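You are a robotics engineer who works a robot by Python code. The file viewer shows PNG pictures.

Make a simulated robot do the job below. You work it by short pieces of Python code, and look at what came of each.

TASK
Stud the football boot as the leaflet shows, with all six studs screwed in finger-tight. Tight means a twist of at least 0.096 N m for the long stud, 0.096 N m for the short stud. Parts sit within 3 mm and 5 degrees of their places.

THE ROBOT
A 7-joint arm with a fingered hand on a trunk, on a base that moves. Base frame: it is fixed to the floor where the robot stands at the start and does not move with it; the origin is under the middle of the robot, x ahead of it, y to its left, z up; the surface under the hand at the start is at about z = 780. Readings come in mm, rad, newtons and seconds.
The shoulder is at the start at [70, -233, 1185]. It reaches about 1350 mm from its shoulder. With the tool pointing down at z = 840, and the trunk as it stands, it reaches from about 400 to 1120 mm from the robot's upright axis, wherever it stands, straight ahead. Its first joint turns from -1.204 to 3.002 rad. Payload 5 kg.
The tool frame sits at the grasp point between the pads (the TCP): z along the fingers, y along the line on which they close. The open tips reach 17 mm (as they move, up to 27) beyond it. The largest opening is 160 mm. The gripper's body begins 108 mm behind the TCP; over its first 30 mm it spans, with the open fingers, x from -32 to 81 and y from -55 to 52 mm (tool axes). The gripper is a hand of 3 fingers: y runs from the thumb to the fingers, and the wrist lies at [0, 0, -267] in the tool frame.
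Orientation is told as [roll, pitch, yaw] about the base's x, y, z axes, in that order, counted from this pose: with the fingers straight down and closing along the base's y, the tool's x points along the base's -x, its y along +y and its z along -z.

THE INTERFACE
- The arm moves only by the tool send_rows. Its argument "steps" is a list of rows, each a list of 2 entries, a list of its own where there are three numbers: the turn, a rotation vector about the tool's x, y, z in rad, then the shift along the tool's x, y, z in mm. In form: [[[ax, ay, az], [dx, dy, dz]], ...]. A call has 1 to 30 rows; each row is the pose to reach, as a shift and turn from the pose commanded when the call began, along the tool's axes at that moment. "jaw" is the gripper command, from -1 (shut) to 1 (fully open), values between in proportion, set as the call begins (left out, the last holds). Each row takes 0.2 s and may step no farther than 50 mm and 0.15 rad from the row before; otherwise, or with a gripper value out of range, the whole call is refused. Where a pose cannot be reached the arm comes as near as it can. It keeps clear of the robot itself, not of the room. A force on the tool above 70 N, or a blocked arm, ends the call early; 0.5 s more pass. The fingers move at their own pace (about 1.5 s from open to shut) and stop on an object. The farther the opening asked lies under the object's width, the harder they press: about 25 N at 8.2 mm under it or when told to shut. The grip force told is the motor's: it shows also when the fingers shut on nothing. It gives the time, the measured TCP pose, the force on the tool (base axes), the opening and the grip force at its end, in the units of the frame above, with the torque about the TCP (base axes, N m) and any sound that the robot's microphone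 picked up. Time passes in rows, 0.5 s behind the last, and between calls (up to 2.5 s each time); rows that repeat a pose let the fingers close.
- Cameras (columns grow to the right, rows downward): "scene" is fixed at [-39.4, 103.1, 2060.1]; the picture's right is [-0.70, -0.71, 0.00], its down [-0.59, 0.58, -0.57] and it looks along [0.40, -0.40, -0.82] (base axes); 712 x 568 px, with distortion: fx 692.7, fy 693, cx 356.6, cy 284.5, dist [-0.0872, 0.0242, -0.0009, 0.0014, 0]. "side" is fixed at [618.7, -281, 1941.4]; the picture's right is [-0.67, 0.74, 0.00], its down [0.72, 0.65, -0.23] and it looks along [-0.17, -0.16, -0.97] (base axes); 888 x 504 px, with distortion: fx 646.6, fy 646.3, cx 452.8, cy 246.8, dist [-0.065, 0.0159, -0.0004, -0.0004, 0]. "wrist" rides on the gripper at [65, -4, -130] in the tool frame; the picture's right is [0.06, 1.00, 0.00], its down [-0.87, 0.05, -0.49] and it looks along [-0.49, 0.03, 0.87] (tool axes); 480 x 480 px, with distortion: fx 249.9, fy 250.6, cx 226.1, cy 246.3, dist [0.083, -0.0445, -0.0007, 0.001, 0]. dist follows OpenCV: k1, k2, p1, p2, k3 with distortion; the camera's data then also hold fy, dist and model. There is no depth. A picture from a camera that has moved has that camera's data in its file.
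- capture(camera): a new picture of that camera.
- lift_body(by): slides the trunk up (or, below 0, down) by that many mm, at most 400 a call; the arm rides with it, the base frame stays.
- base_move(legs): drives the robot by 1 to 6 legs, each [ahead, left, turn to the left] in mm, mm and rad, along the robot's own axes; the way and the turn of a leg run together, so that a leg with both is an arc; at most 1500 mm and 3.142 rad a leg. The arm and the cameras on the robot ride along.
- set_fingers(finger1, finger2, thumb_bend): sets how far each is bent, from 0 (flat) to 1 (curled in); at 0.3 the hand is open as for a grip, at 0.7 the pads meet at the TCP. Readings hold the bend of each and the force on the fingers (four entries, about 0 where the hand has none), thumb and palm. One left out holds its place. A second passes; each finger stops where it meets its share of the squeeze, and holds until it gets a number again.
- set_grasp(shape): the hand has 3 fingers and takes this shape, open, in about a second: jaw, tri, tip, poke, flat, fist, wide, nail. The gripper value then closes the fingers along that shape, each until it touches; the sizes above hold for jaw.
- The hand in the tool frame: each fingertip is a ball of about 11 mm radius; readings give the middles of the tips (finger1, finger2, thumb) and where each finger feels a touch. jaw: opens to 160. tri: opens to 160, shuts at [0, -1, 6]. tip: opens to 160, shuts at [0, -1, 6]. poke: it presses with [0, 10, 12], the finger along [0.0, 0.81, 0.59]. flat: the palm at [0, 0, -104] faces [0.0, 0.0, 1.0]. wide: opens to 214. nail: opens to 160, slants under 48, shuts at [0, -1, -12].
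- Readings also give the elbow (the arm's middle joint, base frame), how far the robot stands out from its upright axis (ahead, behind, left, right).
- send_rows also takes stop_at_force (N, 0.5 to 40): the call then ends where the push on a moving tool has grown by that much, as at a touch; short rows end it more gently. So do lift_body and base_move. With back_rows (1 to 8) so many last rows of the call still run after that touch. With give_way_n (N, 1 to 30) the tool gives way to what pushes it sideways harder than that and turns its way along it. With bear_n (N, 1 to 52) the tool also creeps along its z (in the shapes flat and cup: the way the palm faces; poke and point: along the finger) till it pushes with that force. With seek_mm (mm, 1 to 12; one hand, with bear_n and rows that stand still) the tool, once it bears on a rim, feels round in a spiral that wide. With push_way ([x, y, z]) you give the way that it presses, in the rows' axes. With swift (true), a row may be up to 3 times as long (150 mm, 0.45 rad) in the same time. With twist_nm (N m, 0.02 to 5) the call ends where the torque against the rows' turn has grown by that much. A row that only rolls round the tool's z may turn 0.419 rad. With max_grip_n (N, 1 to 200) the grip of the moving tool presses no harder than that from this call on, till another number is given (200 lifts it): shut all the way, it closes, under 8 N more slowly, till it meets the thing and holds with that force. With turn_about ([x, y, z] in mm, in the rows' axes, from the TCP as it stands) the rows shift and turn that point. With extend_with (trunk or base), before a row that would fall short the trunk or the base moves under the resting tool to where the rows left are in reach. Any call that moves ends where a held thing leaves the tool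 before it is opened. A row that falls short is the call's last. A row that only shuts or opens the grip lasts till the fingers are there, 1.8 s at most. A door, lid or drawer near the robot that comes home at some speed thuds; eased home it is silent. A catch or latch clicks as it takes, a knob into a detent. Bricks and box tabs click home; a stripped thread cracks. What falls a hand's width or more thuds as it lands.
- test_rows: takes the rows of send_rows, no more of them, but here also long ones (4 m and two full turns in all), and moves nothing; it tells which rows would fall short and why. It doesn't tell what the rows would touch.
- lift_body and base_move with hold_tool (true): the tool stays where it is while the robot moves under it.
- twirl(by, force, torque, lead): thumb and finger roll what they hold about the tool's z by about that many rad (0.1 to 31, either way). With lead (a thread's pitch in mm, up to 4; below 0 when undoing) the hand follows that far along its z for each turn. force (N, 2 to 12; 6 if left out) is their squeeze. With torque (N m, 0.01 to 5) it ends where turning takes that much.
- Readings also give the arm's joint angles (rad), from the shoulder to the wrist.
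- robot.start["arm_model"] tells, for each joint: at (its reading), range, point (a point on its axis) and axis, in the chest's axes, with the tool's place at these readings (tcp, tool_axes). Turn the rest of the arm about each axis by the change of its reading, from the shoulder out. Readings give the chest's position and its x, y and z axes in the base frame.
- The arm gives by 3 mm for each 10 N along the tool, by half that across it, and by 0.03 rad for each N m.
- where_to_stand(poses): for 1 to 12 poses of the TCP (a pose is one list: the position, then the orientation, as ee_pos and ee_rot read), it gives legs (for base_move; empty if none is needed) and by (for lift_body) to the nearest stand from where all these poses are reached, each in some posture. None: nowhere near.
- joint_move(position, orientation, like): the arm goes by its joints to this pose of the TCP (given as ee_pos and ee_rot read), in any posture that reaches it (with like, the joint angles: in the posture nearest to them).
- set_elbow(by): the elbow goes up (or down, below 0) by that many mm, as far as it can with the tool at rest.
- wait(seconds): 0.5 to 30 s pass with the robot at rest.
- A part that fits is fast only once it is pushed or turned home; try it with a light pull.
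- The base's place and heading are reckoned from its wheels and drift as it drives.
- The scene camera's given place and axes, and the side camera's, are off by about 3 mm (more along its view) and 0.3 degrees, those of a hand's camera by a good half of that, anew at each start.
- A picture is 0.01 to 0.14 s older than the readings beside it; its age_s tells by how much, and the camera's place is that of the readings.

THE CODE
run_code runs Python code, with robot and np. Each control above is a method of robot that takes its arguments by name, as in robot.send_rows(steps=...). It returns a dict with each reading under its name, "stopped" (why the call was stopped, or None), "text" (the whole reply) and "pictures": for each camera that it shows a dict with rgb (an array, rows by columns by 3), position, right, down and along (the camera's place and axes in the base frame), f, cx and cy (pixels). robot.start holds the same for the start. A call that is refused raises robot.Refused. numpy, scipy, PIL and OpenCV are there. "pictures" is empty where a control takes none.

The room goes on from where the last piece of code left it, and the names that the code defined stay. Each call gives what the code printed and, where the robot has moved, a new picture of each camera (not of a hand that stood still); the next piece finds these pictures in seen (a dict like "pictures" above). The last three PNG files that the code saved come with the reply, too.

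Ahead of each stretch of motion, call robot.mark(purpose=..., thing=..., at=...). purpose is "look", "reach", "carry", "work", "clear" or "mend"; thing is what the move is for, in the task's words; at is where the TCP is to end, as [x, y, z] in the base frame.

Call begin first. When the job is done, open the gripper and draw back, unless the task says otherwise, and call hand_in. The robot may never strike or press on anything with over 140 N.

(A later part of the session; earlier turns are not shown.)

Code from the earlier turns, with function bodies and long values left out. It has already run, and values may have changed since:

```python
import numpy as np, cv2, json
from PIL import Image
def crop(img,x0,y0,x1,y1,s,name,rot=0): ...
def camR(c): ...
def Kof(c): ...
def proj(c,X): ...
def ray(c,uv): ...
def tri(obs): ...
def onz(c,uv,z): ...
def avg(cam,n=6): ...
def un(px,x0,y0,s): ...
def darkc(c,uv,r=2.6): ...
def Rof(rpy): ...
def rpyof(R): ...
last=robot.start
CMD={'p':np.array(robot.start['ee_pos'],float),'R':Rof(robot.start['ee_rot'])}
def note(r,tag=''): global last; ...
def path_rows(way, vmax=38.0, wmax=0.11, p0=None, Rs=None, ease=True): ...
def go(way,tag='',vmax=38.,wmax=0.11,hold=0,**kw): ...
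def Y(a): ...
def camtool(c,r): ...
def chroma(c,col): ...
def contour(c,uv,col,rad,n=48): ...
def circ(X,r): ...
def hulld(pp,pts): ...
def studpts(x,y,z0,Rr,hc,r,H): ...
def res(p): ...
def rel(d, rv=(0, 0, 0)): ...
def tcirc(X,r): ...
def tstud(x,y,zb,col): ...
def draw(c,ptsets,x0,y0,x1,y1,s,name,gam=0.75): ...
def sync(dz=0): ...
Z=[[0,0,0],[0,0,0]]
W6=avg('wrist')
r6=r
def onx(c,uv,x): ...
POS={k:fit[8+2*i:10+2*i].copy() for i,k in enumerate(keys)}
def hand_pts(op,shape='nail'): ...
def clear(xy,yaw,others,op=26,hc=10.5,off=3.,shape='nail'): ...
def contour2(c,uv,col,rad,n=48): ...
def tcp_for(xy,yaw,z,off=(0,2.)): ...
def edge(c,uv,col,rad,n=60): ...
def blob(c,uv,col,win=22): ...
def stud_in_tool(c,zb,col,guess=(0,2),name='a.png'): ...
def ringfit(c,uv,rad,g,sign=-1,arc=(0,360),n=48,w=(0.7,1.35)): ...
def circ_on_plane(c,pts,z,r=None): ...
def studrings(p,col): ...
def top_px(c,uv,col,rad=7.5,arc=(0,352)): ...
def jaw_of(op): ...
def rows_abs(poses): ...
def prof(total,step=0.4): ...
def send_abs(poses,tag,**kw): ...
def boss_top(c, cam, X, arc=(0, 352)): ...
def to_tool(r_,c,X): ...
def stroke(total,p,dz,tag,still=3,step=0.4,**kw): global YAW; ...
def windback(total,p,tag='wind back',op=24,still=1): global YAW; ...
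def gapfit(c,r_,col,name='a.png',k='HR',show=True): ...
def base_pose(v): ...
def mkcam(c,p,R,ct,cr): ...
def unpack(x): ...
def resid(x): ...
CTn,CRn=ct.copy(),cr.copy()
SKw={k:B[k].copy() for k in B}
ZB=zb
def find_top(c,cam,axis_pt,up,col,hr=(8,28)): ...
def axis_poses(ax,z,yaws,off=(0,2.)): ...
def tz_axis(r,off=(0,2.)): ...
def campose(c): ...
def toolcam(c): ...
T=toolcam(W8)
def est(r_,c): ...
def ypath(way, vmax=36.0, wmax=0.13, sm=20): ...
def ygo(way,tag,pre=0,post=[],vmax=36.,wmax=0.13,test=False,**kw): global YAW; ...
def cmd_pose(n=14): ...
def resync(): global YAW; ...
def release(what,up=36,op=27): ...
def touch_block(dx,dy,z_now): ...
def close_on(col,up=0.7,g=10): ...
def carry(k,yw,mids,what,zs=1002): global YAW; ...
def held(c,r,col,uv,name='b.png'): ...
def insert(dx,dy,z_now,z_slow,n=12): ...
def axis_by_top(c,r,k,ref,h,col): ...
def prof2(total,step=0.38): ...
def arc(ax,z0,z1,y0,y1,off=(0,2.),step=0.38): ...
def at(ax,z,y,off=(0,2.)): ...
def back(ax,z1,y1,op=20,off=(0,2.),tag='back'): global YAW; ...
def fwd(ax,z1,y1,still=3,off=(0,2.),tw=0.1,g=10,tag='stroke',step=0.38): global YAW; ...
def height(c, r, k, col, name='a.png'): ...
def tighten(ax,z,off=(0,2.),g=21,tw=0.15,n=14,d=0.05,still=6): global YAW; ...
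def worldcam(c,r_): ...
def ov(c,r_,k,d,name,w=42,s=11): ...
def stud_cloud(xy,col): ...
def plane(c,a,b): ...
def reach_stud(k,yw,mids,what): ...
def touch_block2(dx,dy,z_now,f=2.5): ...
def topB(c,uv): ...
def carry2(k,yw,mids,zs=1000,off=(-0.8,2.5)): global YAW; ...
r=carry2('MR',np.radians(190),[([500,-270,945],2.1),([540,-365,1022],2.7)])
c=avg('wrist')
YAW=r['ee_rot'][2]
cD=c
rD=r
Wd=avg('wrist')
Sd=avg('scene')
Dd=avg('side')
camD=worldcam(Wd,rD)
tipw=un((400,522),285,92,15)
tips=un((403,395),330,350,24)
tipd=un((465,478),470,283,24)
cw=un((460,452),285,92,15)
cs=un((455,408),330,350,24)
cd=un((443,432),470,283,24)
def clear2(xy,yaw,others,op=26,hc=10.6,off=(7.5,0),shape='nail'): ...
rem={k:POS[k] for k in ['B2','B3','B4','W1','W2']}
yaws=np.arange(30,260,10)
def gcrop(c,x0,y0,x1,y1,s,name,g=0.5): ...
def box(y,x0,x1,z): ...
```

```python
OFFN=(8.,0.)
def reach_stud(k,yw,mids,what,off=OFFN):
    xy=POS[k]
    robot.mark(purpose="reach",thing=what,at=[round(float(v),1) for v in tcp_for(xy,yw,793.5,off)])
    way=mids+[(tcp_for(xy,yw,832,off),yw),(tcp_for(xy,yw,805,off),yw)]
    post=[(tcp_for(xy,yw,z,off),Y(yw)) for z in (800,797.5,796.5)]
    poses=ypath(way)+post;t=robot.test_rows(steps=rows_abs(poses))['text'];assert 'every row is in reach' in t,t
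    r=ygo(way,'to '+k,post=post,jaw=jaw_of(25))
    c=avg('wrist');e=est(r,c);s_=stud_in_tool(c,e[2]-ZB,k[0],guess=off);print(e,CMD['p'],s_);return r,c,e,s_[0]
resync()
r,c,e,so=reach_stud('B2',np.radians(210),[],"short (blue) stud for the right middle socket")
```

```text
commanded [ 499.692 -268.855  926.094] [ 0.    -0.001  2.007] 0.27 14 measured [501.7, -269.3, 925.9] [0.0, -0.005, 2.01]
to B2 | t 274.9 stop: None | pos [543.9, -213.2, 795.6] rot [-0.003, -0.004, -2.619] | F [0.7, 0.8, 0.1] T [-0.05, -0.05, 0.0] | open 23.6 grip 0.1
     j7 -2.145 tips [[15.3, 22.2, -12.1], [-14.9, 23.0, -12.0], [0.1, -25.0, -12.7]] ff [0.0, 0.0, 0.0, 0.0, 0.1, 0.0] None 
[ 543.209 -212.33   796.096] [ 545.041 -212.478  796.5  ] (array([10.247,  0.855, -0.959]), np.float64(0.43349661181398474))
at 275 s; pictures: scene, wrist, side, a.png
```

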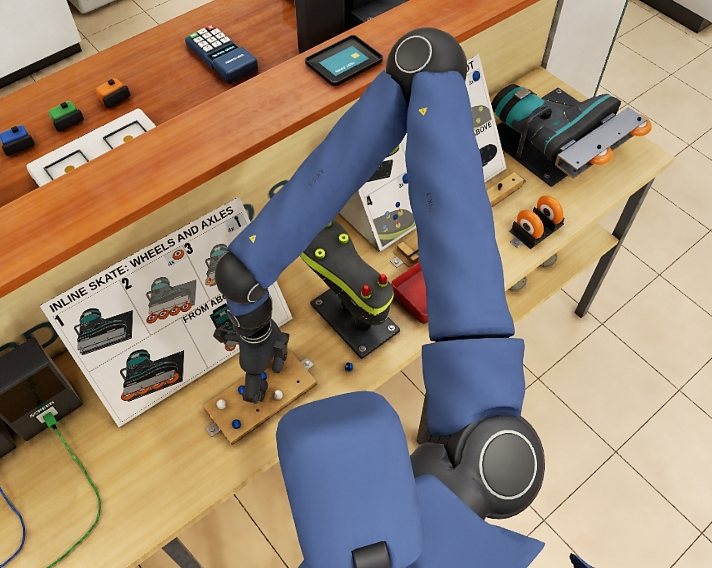

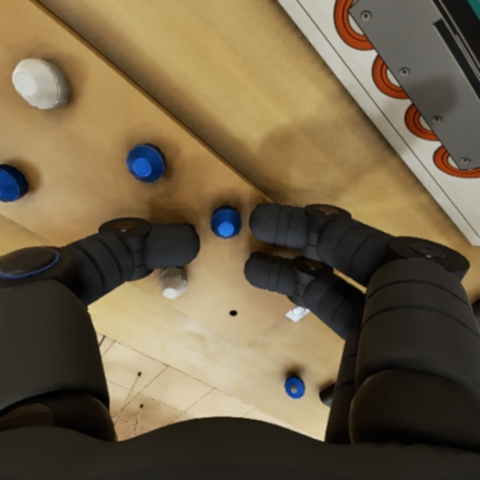

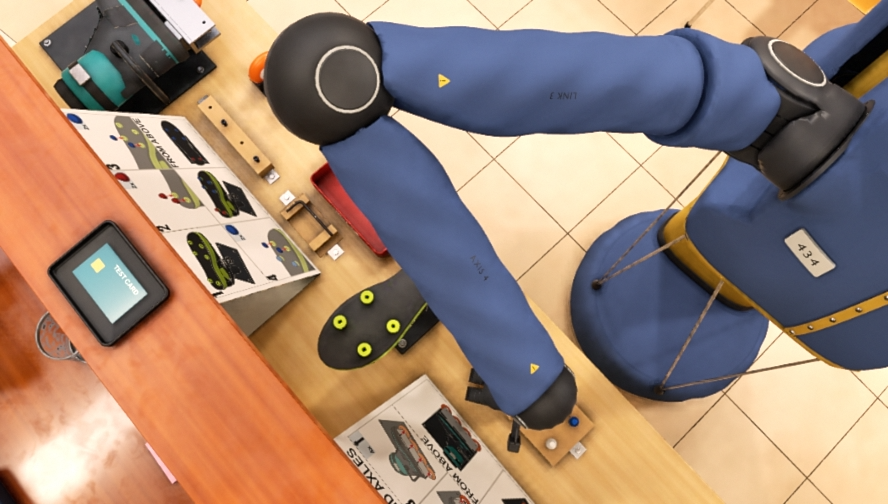

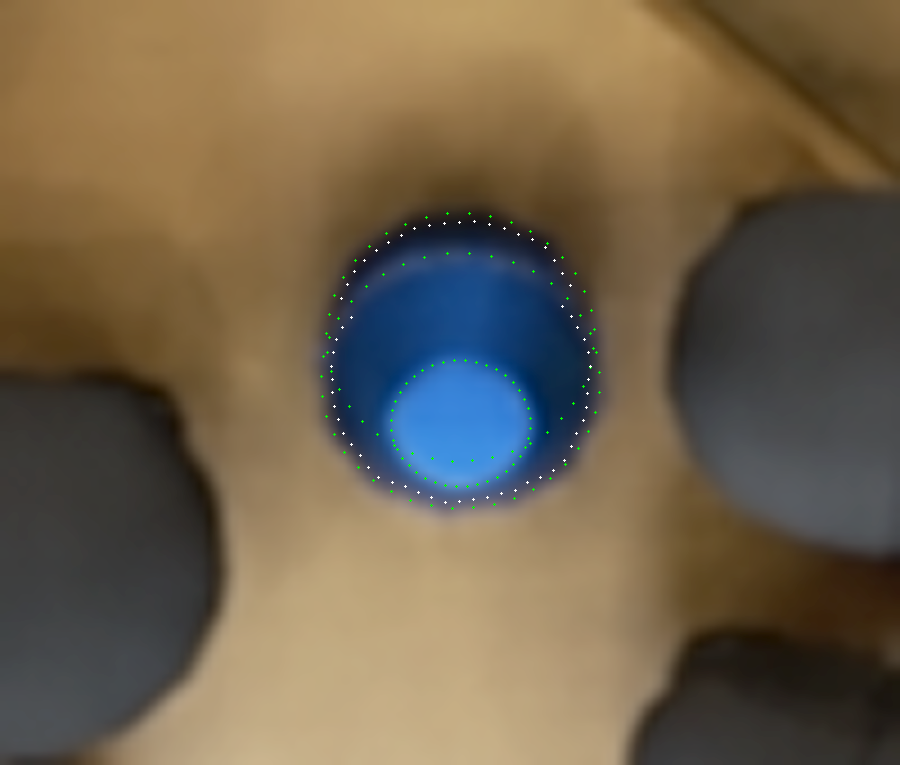

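```python
def nudge(d,tag='centre',op=None):
    kw={} if op is None else dict(jaw=jaw_of(op))
    r=note(robot.send_rows(steps=[[[0,0,0],[0.6*x for x in d]],[[0,0,0],list(map(float,d))]],**kw),tag)
    CMD['p']=CMD['p']+CMD['R']@np.array(d,float);return r
r=nudge([1.4,0.5,2.2],op=20)
c=avg('wrist');e=est(r,c);s_=stud_in_tool(c,e[2]-ZB,'B',guess=OFFN);print(e,CMD['p'],s_,r['finger forces'])
```

```text
centre | t 275.8 stop: None | pos [547.2, -212.2, 794.5] rot [-0.003, -0.004, -2.619] | F [0.0, 0.0, -0.5] T [-0.02, -0.01, -0.01] | open 21.2 grip 0.1
[ 546.855 -211.988  794.565] [ 546.504 -212.211  794.3  ] (array([ 7.597, -0.376, -0.886]), np.float64(0.3855105434064623)) [0.0, 0.0, 0.0, 0.0, 0.1, 0.0]
at 276 s; pictures: scene, wrist, side, a.png
```

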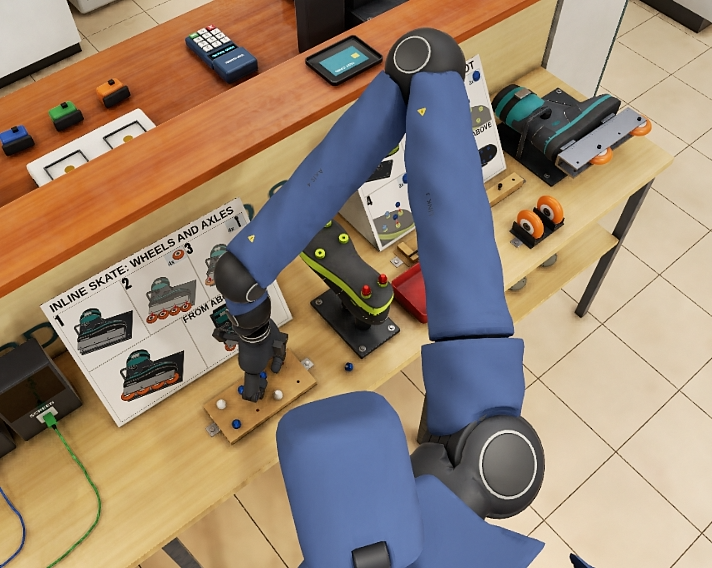

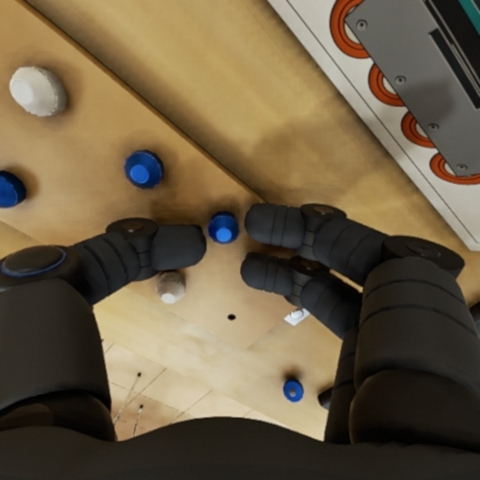

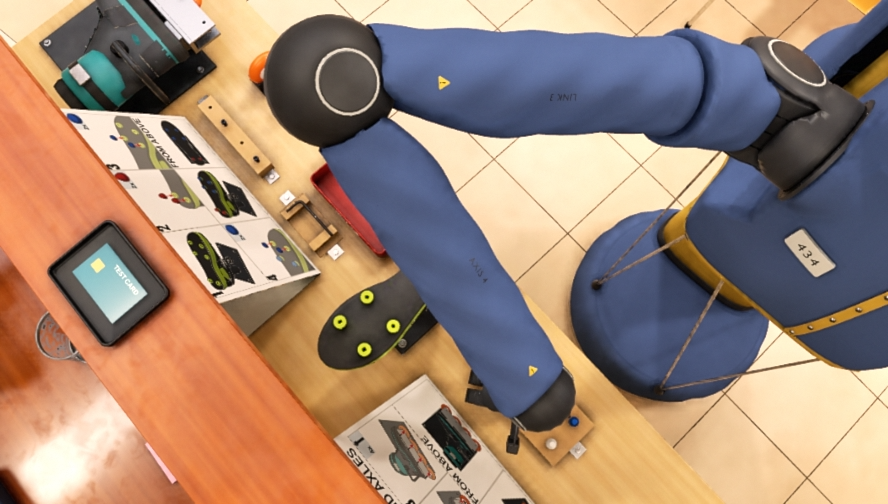

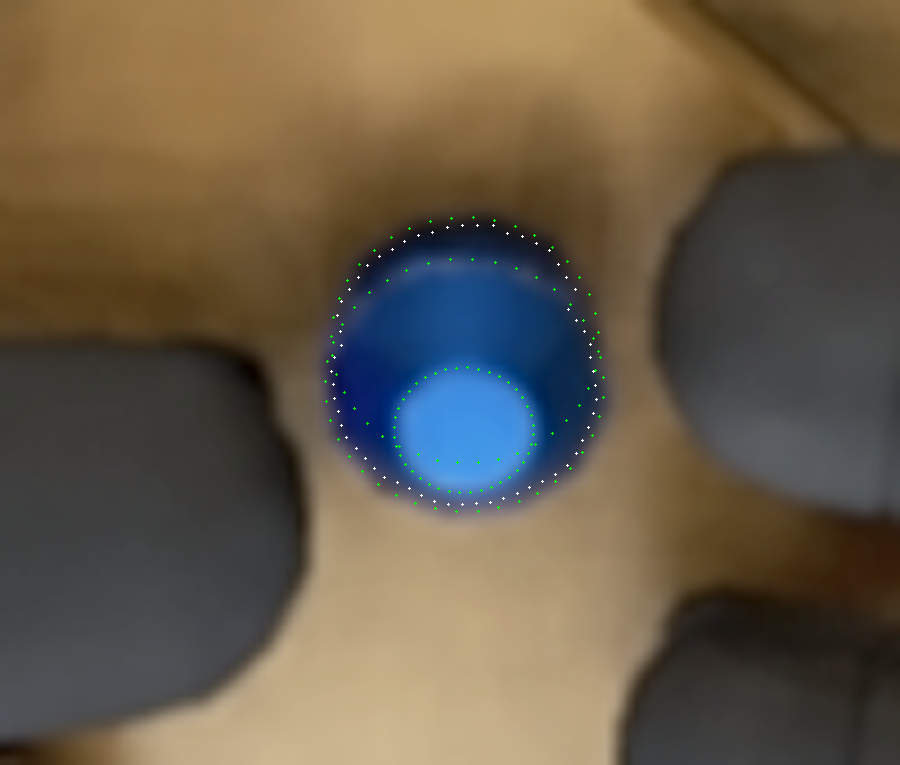

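```python
c1=c
r=note(robot.send_rows(steps=[Z]*6,jaw=-1,max_grip_n=6),'close');print(r['fingertips'],r['finger forces'],r.get('touch'))
c2=avg('wrist',3)
print([topB(c,(223,234)) for c in (c1,c2)])
gcrop(c2,180,185,280,285,9,'a.png',0.7)
```

```text
close | t 277.5 stop: None | pos [547.0, -212.1, 794.9] rot [-0.003, -0.002, -2.619] | F [0.3, 0.3, 1.1] T [-0.02, 0.0, 0.0] | open 6.2 grip 6.3
[[15.1, 15.1, -10.7], [-14.4, 8.4, -12.4], [0.1, -17.3, -13.1]] [4.4, 0.0, 0.1, 0.0, 4.8, 0.0] [[9.6, 7.5, -2.9], None, [5.4, -8.9, -3.8]]
[array([223.17, 234.23]), array([223.83, 234.29])]
at 278 s; pictures: scene, wrist, side, a.png
```

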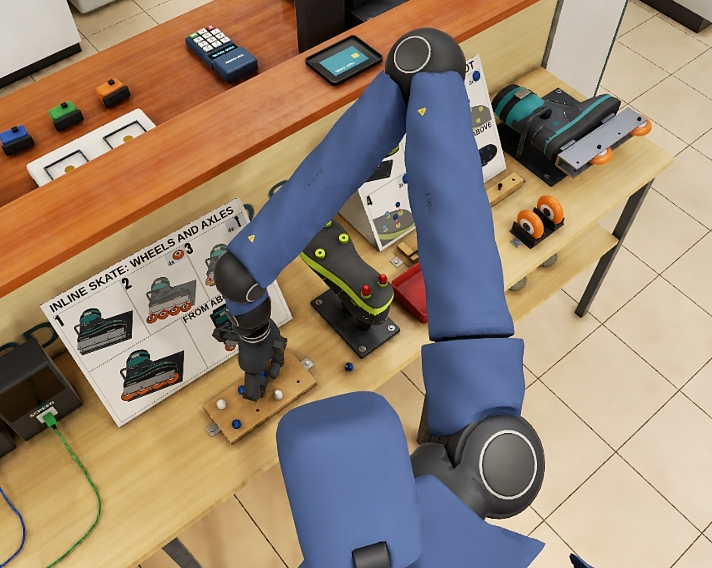

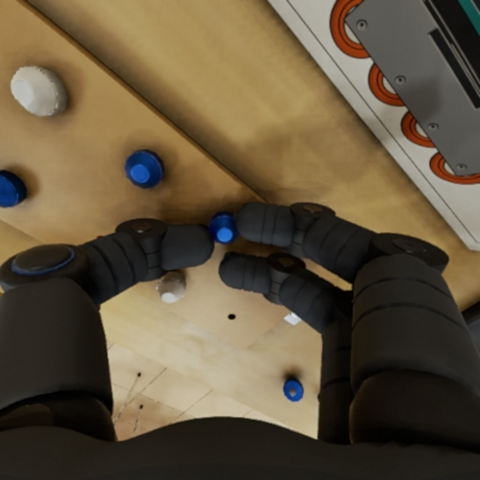

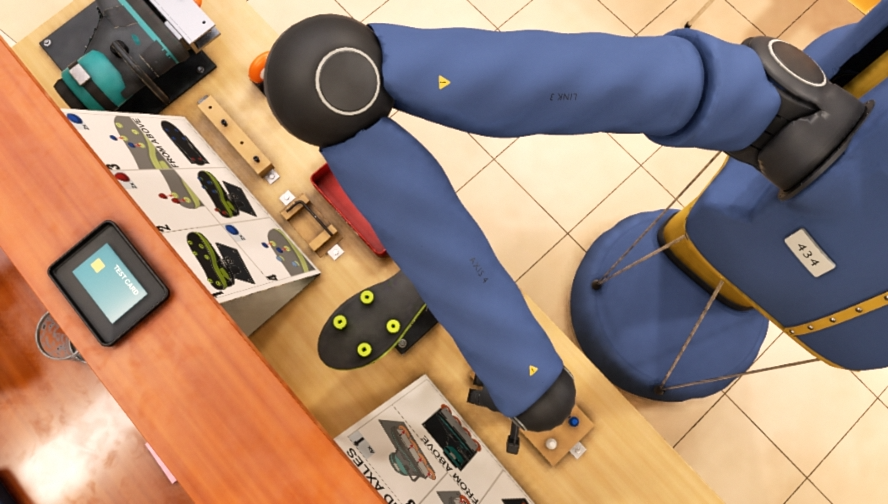

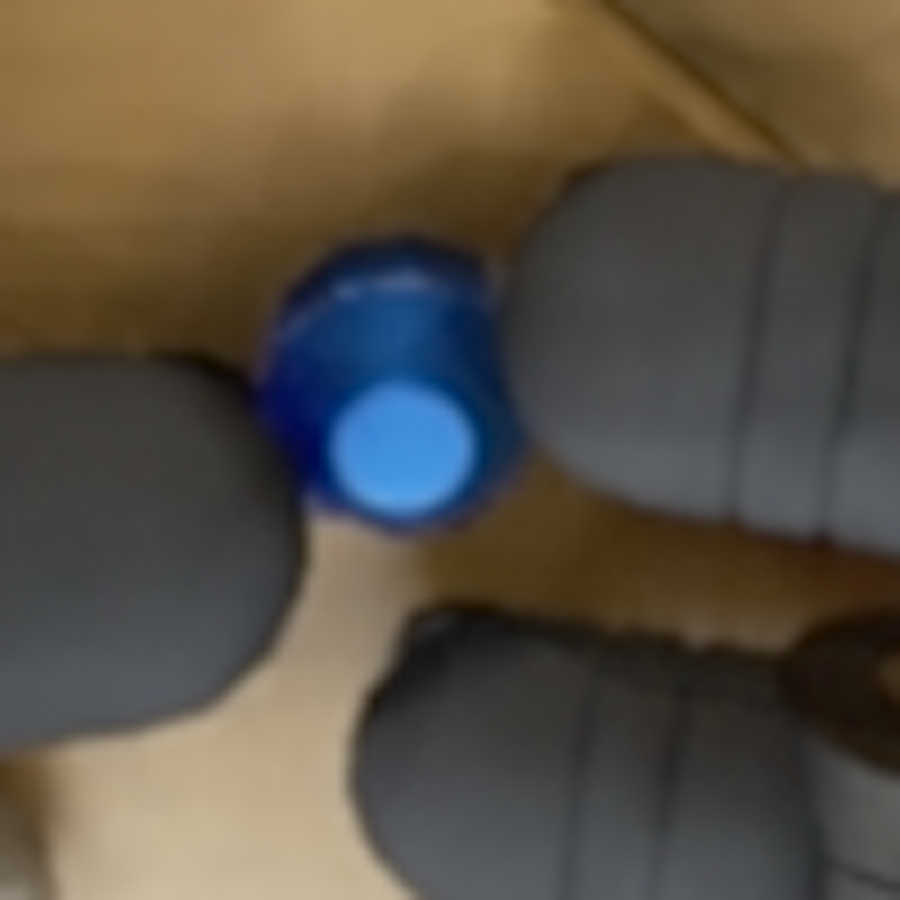

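```python
robot.mark(purpose="carry",thing="short (blue) stud for the right middle socket",at=[round(float(v),1) for v in tcp_for(SKw['MR'],np.radians(200),975,OFFN)])
r=note(robot.send_rows(steps=[[[0,0,0],[0,0,-d]] for d in (1,2.2,3.2)]),'lift');print(r['fingertips'],r['finger forces'],r.get('touch'))
c3=avg('wrist',3)
r=note(robot.wait(seconds=2),'hold');print(r['fingertips'],r['finger forces'],r.get('touch'))
c4=avg('wrist',3)
print([topB(c,(223.5,234)) for c in (c2,c3,c4)])
gcrop(c4,180,185,280,285,9,'a.png',0.7)
```

```text
lift | t 278.2 stop: None | pos [546.3, -212.3, 797.2] rot [-0.003, -0.002, -2.619] | F [0.0, 0.4, 0.0] T [-0.02, -0.06, 0.03] | open 6.0 grip 6.9
[[15.1, 15.1, -10.7], [-14.4, 8.4, -12.4], [0.1, -17.3, -13.1]] [4.5, 0.0, 0.0, 0.0, 4.5, 0.1] [[9.0, 8.8, -3.4], None, [5.9, -8.8, -2.9]]
hold | t 280.2 stop: None | pos [546.3, -212.3, 797.0] rot [-0.003, -0.002, -2.619] | F [0.8, -0.2, 0.3] T [-0.01, -0.01, 0.0] | open 6.0 grip 6.0
[[15.1, 15.1, -10.7], [-14.4, 8.4, -12.4], [0.1, -17.3, -13.1]] [4.5, 0.1, 0.0, 0.1, 4.5, 0.0] [[9.5, 8.2, -2.6], None, [5.9, -9.1, -2.8]]
[array([223.97, 234.29]), array([224.43, 234.27]), array([224.42, 234.25])]
at 280 s; pictures: scene, wrist, side, a.png
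```

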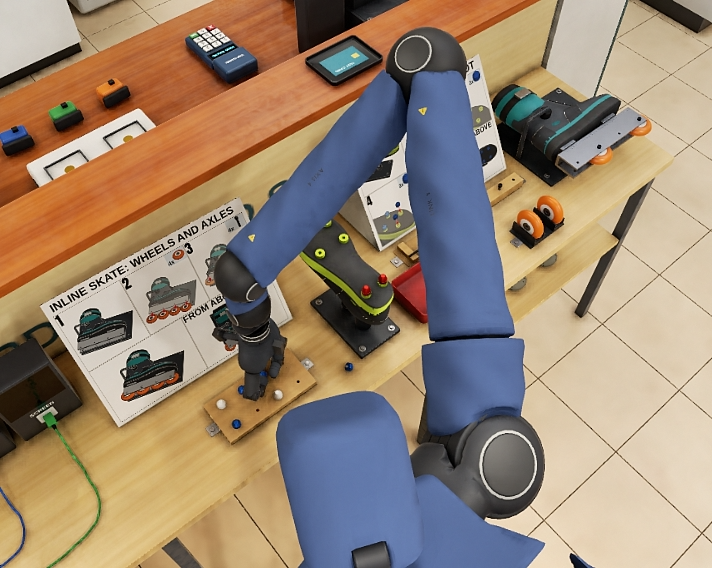

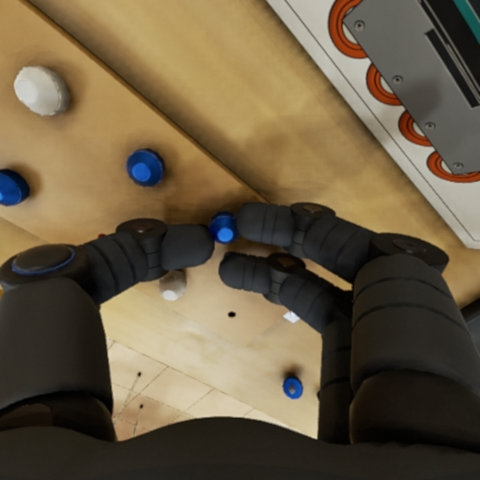

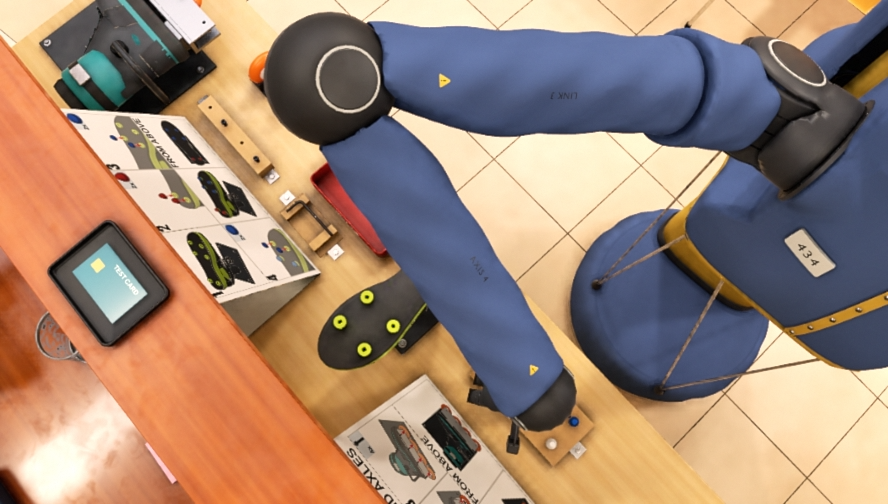

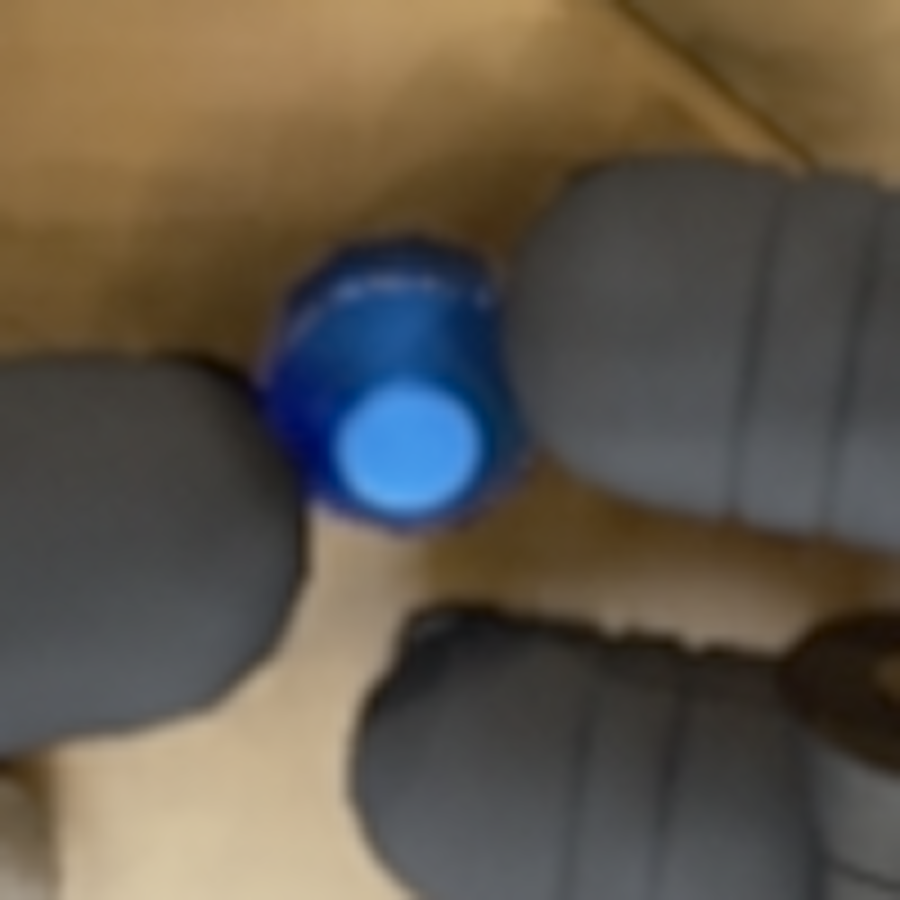

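```python
def carry2(k,yw,mids,zs=996,off=(7.7,0.2)):
    global YAW
    resync();p=CMD['p'].copy();tgt=tcp_for(SKw[k],yw,zs,off=off)
    sv=CMD['p'].copy();CMD['p']=p+[0,0,4]
    poses=[(p+[0,0,4],Y(YAW))]+ypath([(p+[0,0,40],YAW)]+mids+[(tgt+[0,0,14],yw),(tgt,yw)],vmax=32,wmax=0.135)
    CMD['p']=sv
    t=robot.test_rows(steps=rows_abs(poses))['text'];print(len(poses),t.split('\n')[0]);assert 'every row is in reach' in t
    r=send_abs(poses,'carry');YAW=yw;return r
r=carry2('MR',np.radians(200),[([548,-225,960],np.radians(207)),([560,-320,1018],np.radians(204))])
print(r['stopped'],r['text'].split('joints allow')[1].split('\n')[0] if 'joints allow' in r['text'] else '')
c=avg('wrist');e=est(r,c);print(e,CMD['p'],topB(c,(224.4,234.2)))
gcrop(c,180,170,280,270,10,'a.png',0.75)
```

```text
commanded [ 546.3   -211.971  798.034] [-0.001  0.    -2.616] 0.27 14 measured [546.3, -212.3, 797.0] [-0.003, -0.002, -2.619]
17 every row is in reach
carry | t 284.1 stop: None | pos [585.9, -483.5, 995.1] rot [0.0, -0.004, -2.795] | F [0.1, -0.7, 0.3] T [-0.02, 0.0, 0.01] | open 5.4 grip 5.7
     j7 -2.618 tips [[15.1, 15.1, -10.7], [-14.4, 8.4, -12.4], [0.1, -17.3, -13.1]] ff [4.3, 0.1, 0.1, 0.0, 4.4, 0.0] [[9.3, 8.5, -2.5], None, [4.6, -8.7, -2.9]] 
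None  a turn about the tool's z of: [5.585, -0.349]
[ 585.829 -482.797  995.078] [ 586.315 -483.625  996.   ] [224.29 233.65]
at 284 s; pictures: scene, wrist, side, a.png
```

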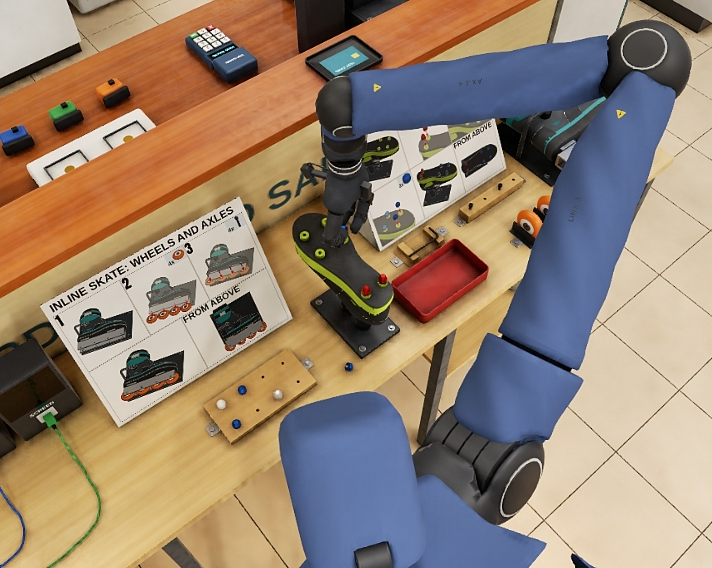

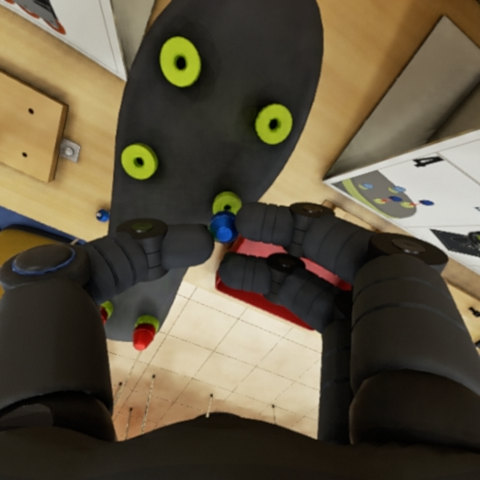

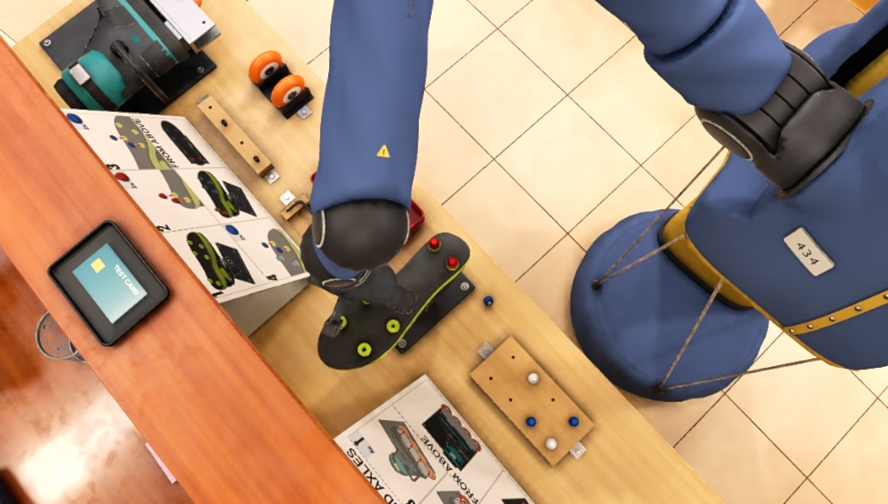

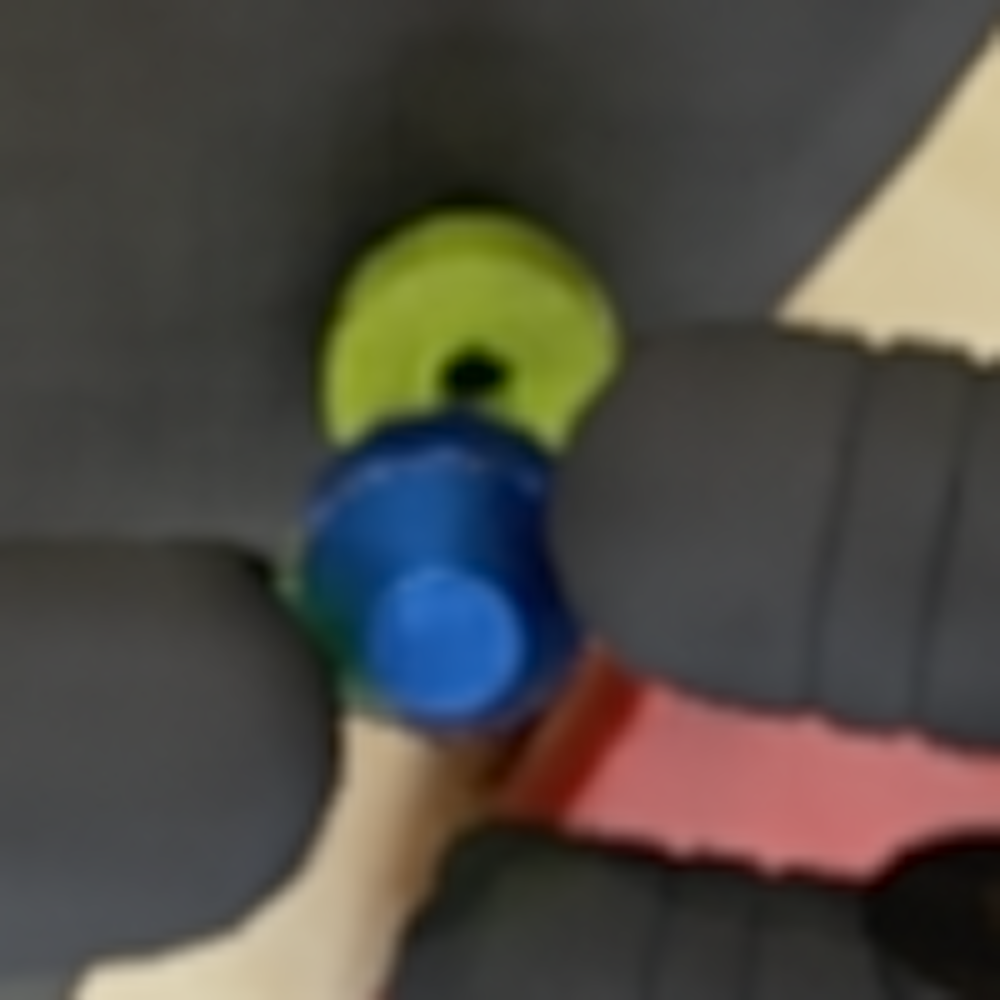

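```python
def boss_centre_px(c,X):
    for it in range(3):
        pts=boss_top(c,T,X,arc=(0,360));d=X[:2]-CTn[:2];L=np.linalg.norm(d);Q=np.array([onz(T,p,X[2])[:2] for p in pts]);u=Q-X[:2];u/=np.linalg.norm(u,axis=1)[:,None]
        keep=(u@(d/L)>-0.25) if L>35 else np.ones(len(Q),bool)
        x,e_=circ_on_plane(T,pts[keep],X[2]);X=np.r_[x[:2],X[2]]
    return X,x[2],e_
def locate(c,r,k,refs,dz=0.):
    out=[]
    for q in refs:
        X0=to_tool(r,c,SKw[q]+[0,0,dz]);X,rad,e_=boss_centre_px(c,X0.copy());print('  ',q,(X-X0)[:2].round(2),round(rad,2),round(e_,2))
        if e_<0.25: out.append((X-X0)[:2])
    Xk=to_tool(r,c,SKw[k]+[0,0,dz]);Xk[:2]+=np.mean(out,0) if out else 0;return Xk
for dz in (0,1,2):
    Xk=locate(c,r,'MR',['ML','TR','TL'],dz);print(dz,Xk)
Xk=locate(c,r,'MR',['ML','TR','TL'],1)
pl=np.r_[boss_top(c,T,Xk,arc=(155,200)),boss_top(c,T,Xk,arc=(-25,-5))];print('own flanks',circ_on_plane(T,pl,Xk[2],9.8))
pt=ringfit(c,(224.3,233.7),7.4,c['fl'][...,1],arc=(0,352));print('stud top',circ_on_plane(T,pt,-11.4))
pt1=ringfit(c1,(223.2,234.2),7.4,c1['fl'][...,1],arc=(0,352));print('on block',circ_on_plane(T,pt1,-11.4))
draw(c,[(proj(T,tstud(7.8,0.2,0.6,'B')),(0,255,0)),(proj(T,circ(Xk,9.8)),(255,0,255))],190,180,260,255,13,'a.png')
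```

```text
ML [-1.01  0.86] 9.55 0.05
   TR [-0.86  0.47] 9.7 0.22
   TL [-1.05  0.86] 9.66 0.13
0 [ 7.01   1.856 25.839]
   ML [-0.77  1.19] 9.5 0.05
   TR [-0.79  0.29] 9.64 0.22
   TL [-1.14  1.02] 9.6 0.13
1 [ 7.077  1.959 24.839]
   ML [-0.54  1.5 ] 9.43 0.05
   TR [-0.73  0.12] 9.58 0.22
   TL [-1.23  1.17] 9.54 0.13
2 [ 7.142  2.056 23.839]
   ML [-0.77  1.19] 9.5 0.05
   TR [-0.79  0.29] 9.64 0.22
   TL [-1.14  1.02] 9.6 0.13
own flanks (array([10.062,  0.927]), np.float64(0.5083423240576675))
stud top (array([7.926, 0.102, 4.066]), np.float64(0.40691022160589474))
on block (array([ 7.554, -0.247,  4.011]), np.float64(0.10927855314649065))
at 284 s; pictures: a.png
```

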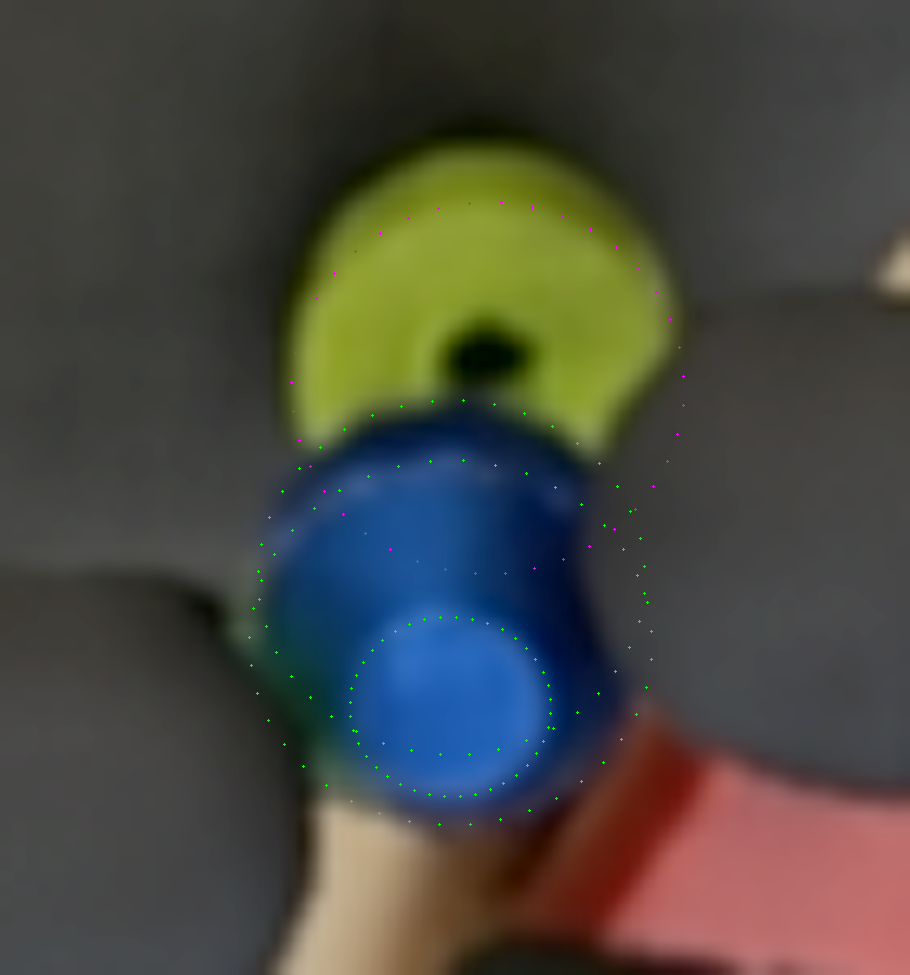

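```python
c0,r=insert(-0.8,1.1,e[2],979.5,n=9)
c=avg('wrist');e=est(r,c);print(e,r['stopped'])
Xk=locate(c,r,'MR',['ML','TR','TL'],1);print(Xk,topB(c0,(224.3,233.7)),topB(c,(224.3,233.7)))
gcrop(c0,180,180,280,280,9,'a.png',0.75);gcrop(c,180,180,280,280,9,'b.png',0.75)
```

```text
approach | t 285.2 stop: None | pos [584.9, -484.8, 980.1] rot [0.001, -0.002, -2.795] | F [-0.4, -0.3, 0.0] T [0.0, 0.01, 0.02] | open 5.4 grip 6.1
touch | t 286.4 stop: stopped in row 4: the force on the tool changed by as much as was asked; the commanded pose now lies on the row's line, as far along as the tool got | pos [585.2, -484.6, 979.3] rot [0.001, -0.002, -2.797] | F [1.4, -0.6, 1.4] T [-0.02, -0.01, -0.02] | open 5.3 grip 5.5
[[15.1, 15.1, -10.7], [-14.4, 8.4, -12.4], [0.1, -17.3, -13.1]] [5.7, 0.0, 0.0, 0.0, 3.9, 0.0] [[9.1, 8.7, -1.6], None, [6.9, -9.7, -0.7]]
[ 585.151 -483.698  978.342] stopped in row 4: the force on the tool changed by as much as was asked; the commanded pose now lies on the row's line, as far along as the tool got
   ML [-0.68  0.24] 9.47 0.04
   TR [-0.78 -0.89] 9.68 0.2
   TL [-1.19  0.06] 9.59 0.23
[7.953 0.283 8.117] [224.32 233.62] [223.59 232.63]
at 286 s; pictures: scene, wrist, side, a.png, b.png
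```

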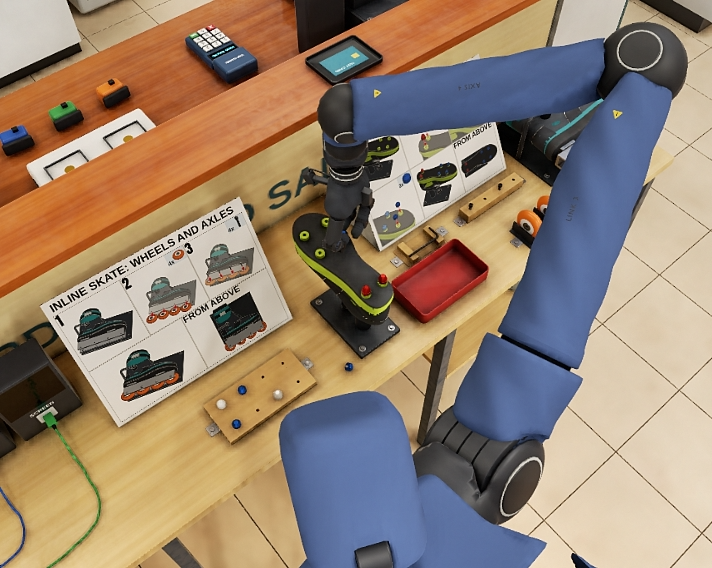

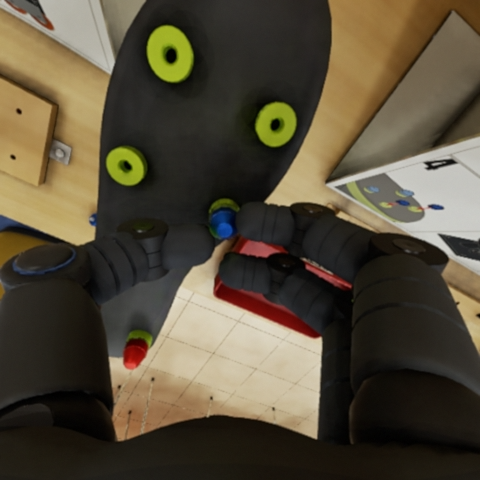

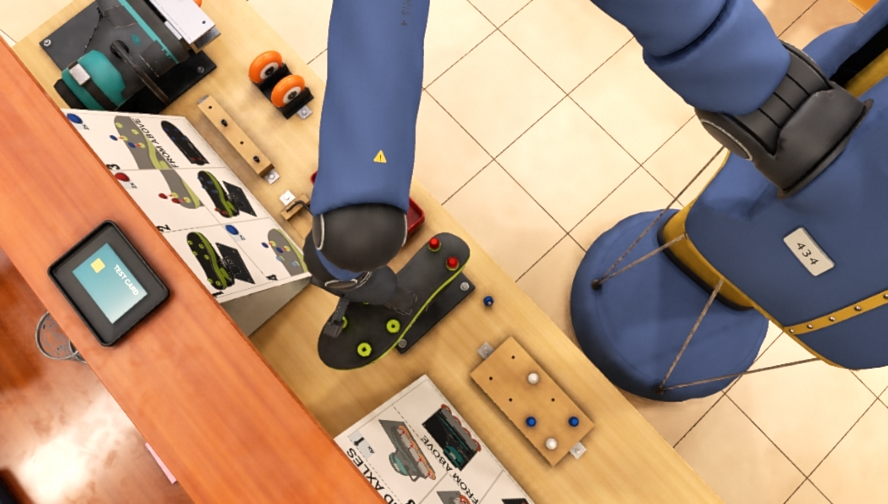

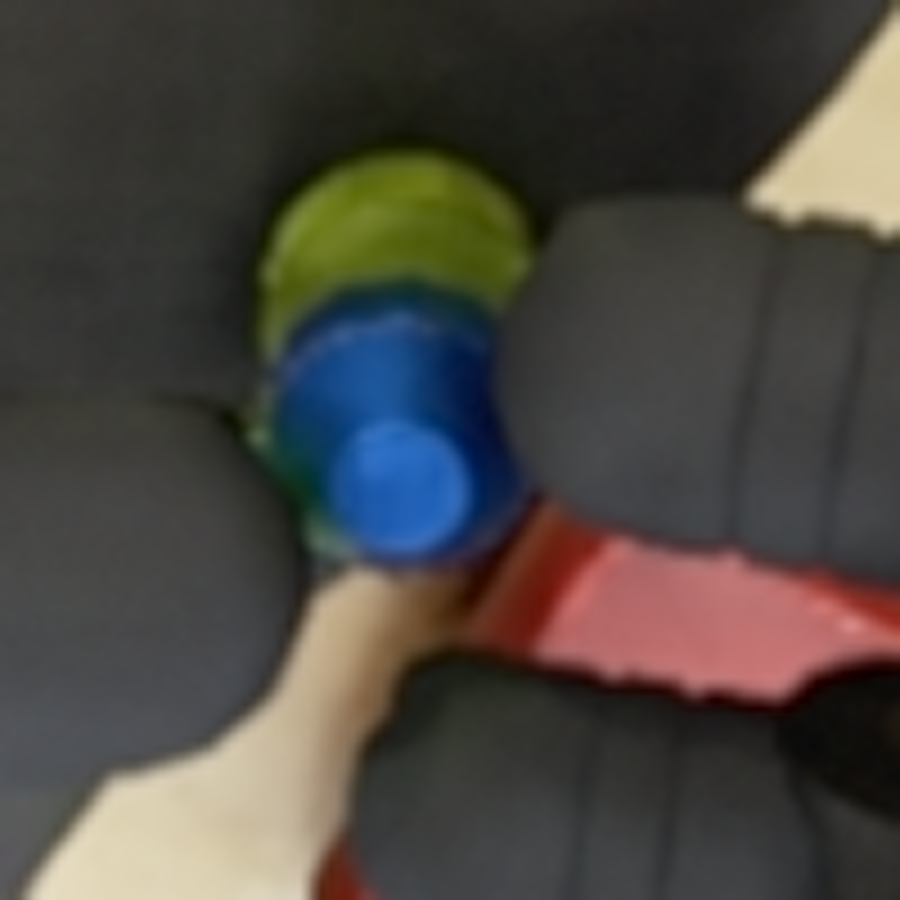

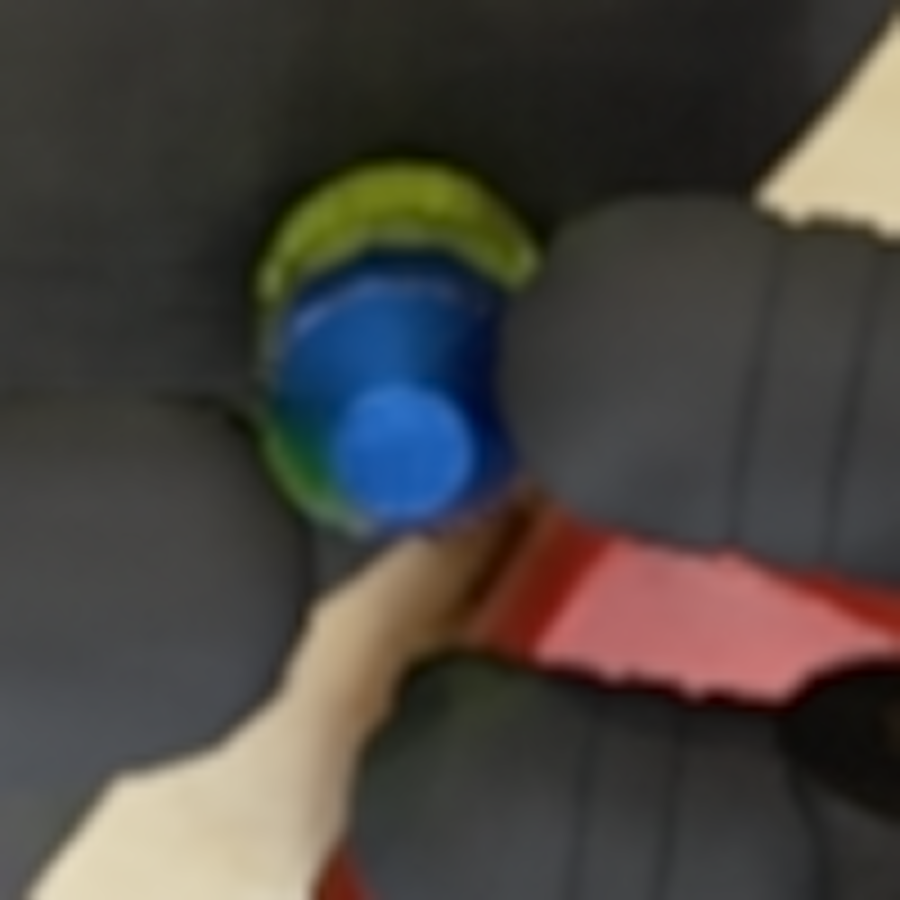

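```python
resync()
robot.mark(purpose="work",thing="short (blue) stud: screw into the right middle socket",at=[round(float(v),1) for v in np.r_[SKw['MR'][:2],976]])
off=(7.9,0.2)
AXm=(e+Rof(r['ee_rot'])@[Xk[0],Xk[1],0])[:2];AXc=(CMD['p']+CMD['R']@[Xk[0],Xk[1],0])[:2];print(AXm,AXc,SKw['MR'])
AX=(AXm+AXc)/2
def first_stroke(ax,off,y1,dz=2.0,step=0.3):
    global YAW
    z0=CMD['p'][2];j0=last['joint angles'][6]
    try: r=send_abs(arc(ax,z0-dz*0.5,z0-dz,YAW,y1,off,step),'first stroke',twist_nm=0.12)
    except robot.Refused as ex:
        print('refused',ex);r=send_abs(arc(ax,z0-dz*0.5,z0-dz,YAW,y1,off,0.14)[:30],'first stroke',twist_nm=0.12)
    YAW=y1 if r['stopped'] is None else YAW-(r['joint angles'][6]-j0)
    return r
r=first_stroke(AX,off,np.radians(0))
c=avg('wrist');gcrop(c,180,180,280,280,9,'a.png',0.75)
```

```text
commanded [ 585.787 -485.011  978.852] [-0.     0.001 -2.793] 0.27 14 measured [585.2, -484.6, 979.3] [0.001, -0.002, -2.797]
[ 592.732 -481.277] [ 593.359 -482.562] [ 593.62  -481.18   969.207]
refused row 1 steps farther than a row can; nothing moved
first stroke | t 292.0 stop: None | pos [599.8, -481.9, 976.5] rot [0.0, 0.005, -0.005] | F [-1.3, 1.2, 3.3] T [-0.01, 0.01, 0.04] | open 5.5 grip 6.1
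     j7 0.866 tips [[14.8, 15.4, -12.0], [-14.4, 8.4, -12.4], [0.1, -17.3, -13.1]] ff [6.7, 0.0, 0.1, 0.0, 5.3, 0.0] [[8.6, 7.9, -2.3], None, [6.3, -9.4, -1.9]]
at 292 s; pictures: scene, wrist, side, a.png
```

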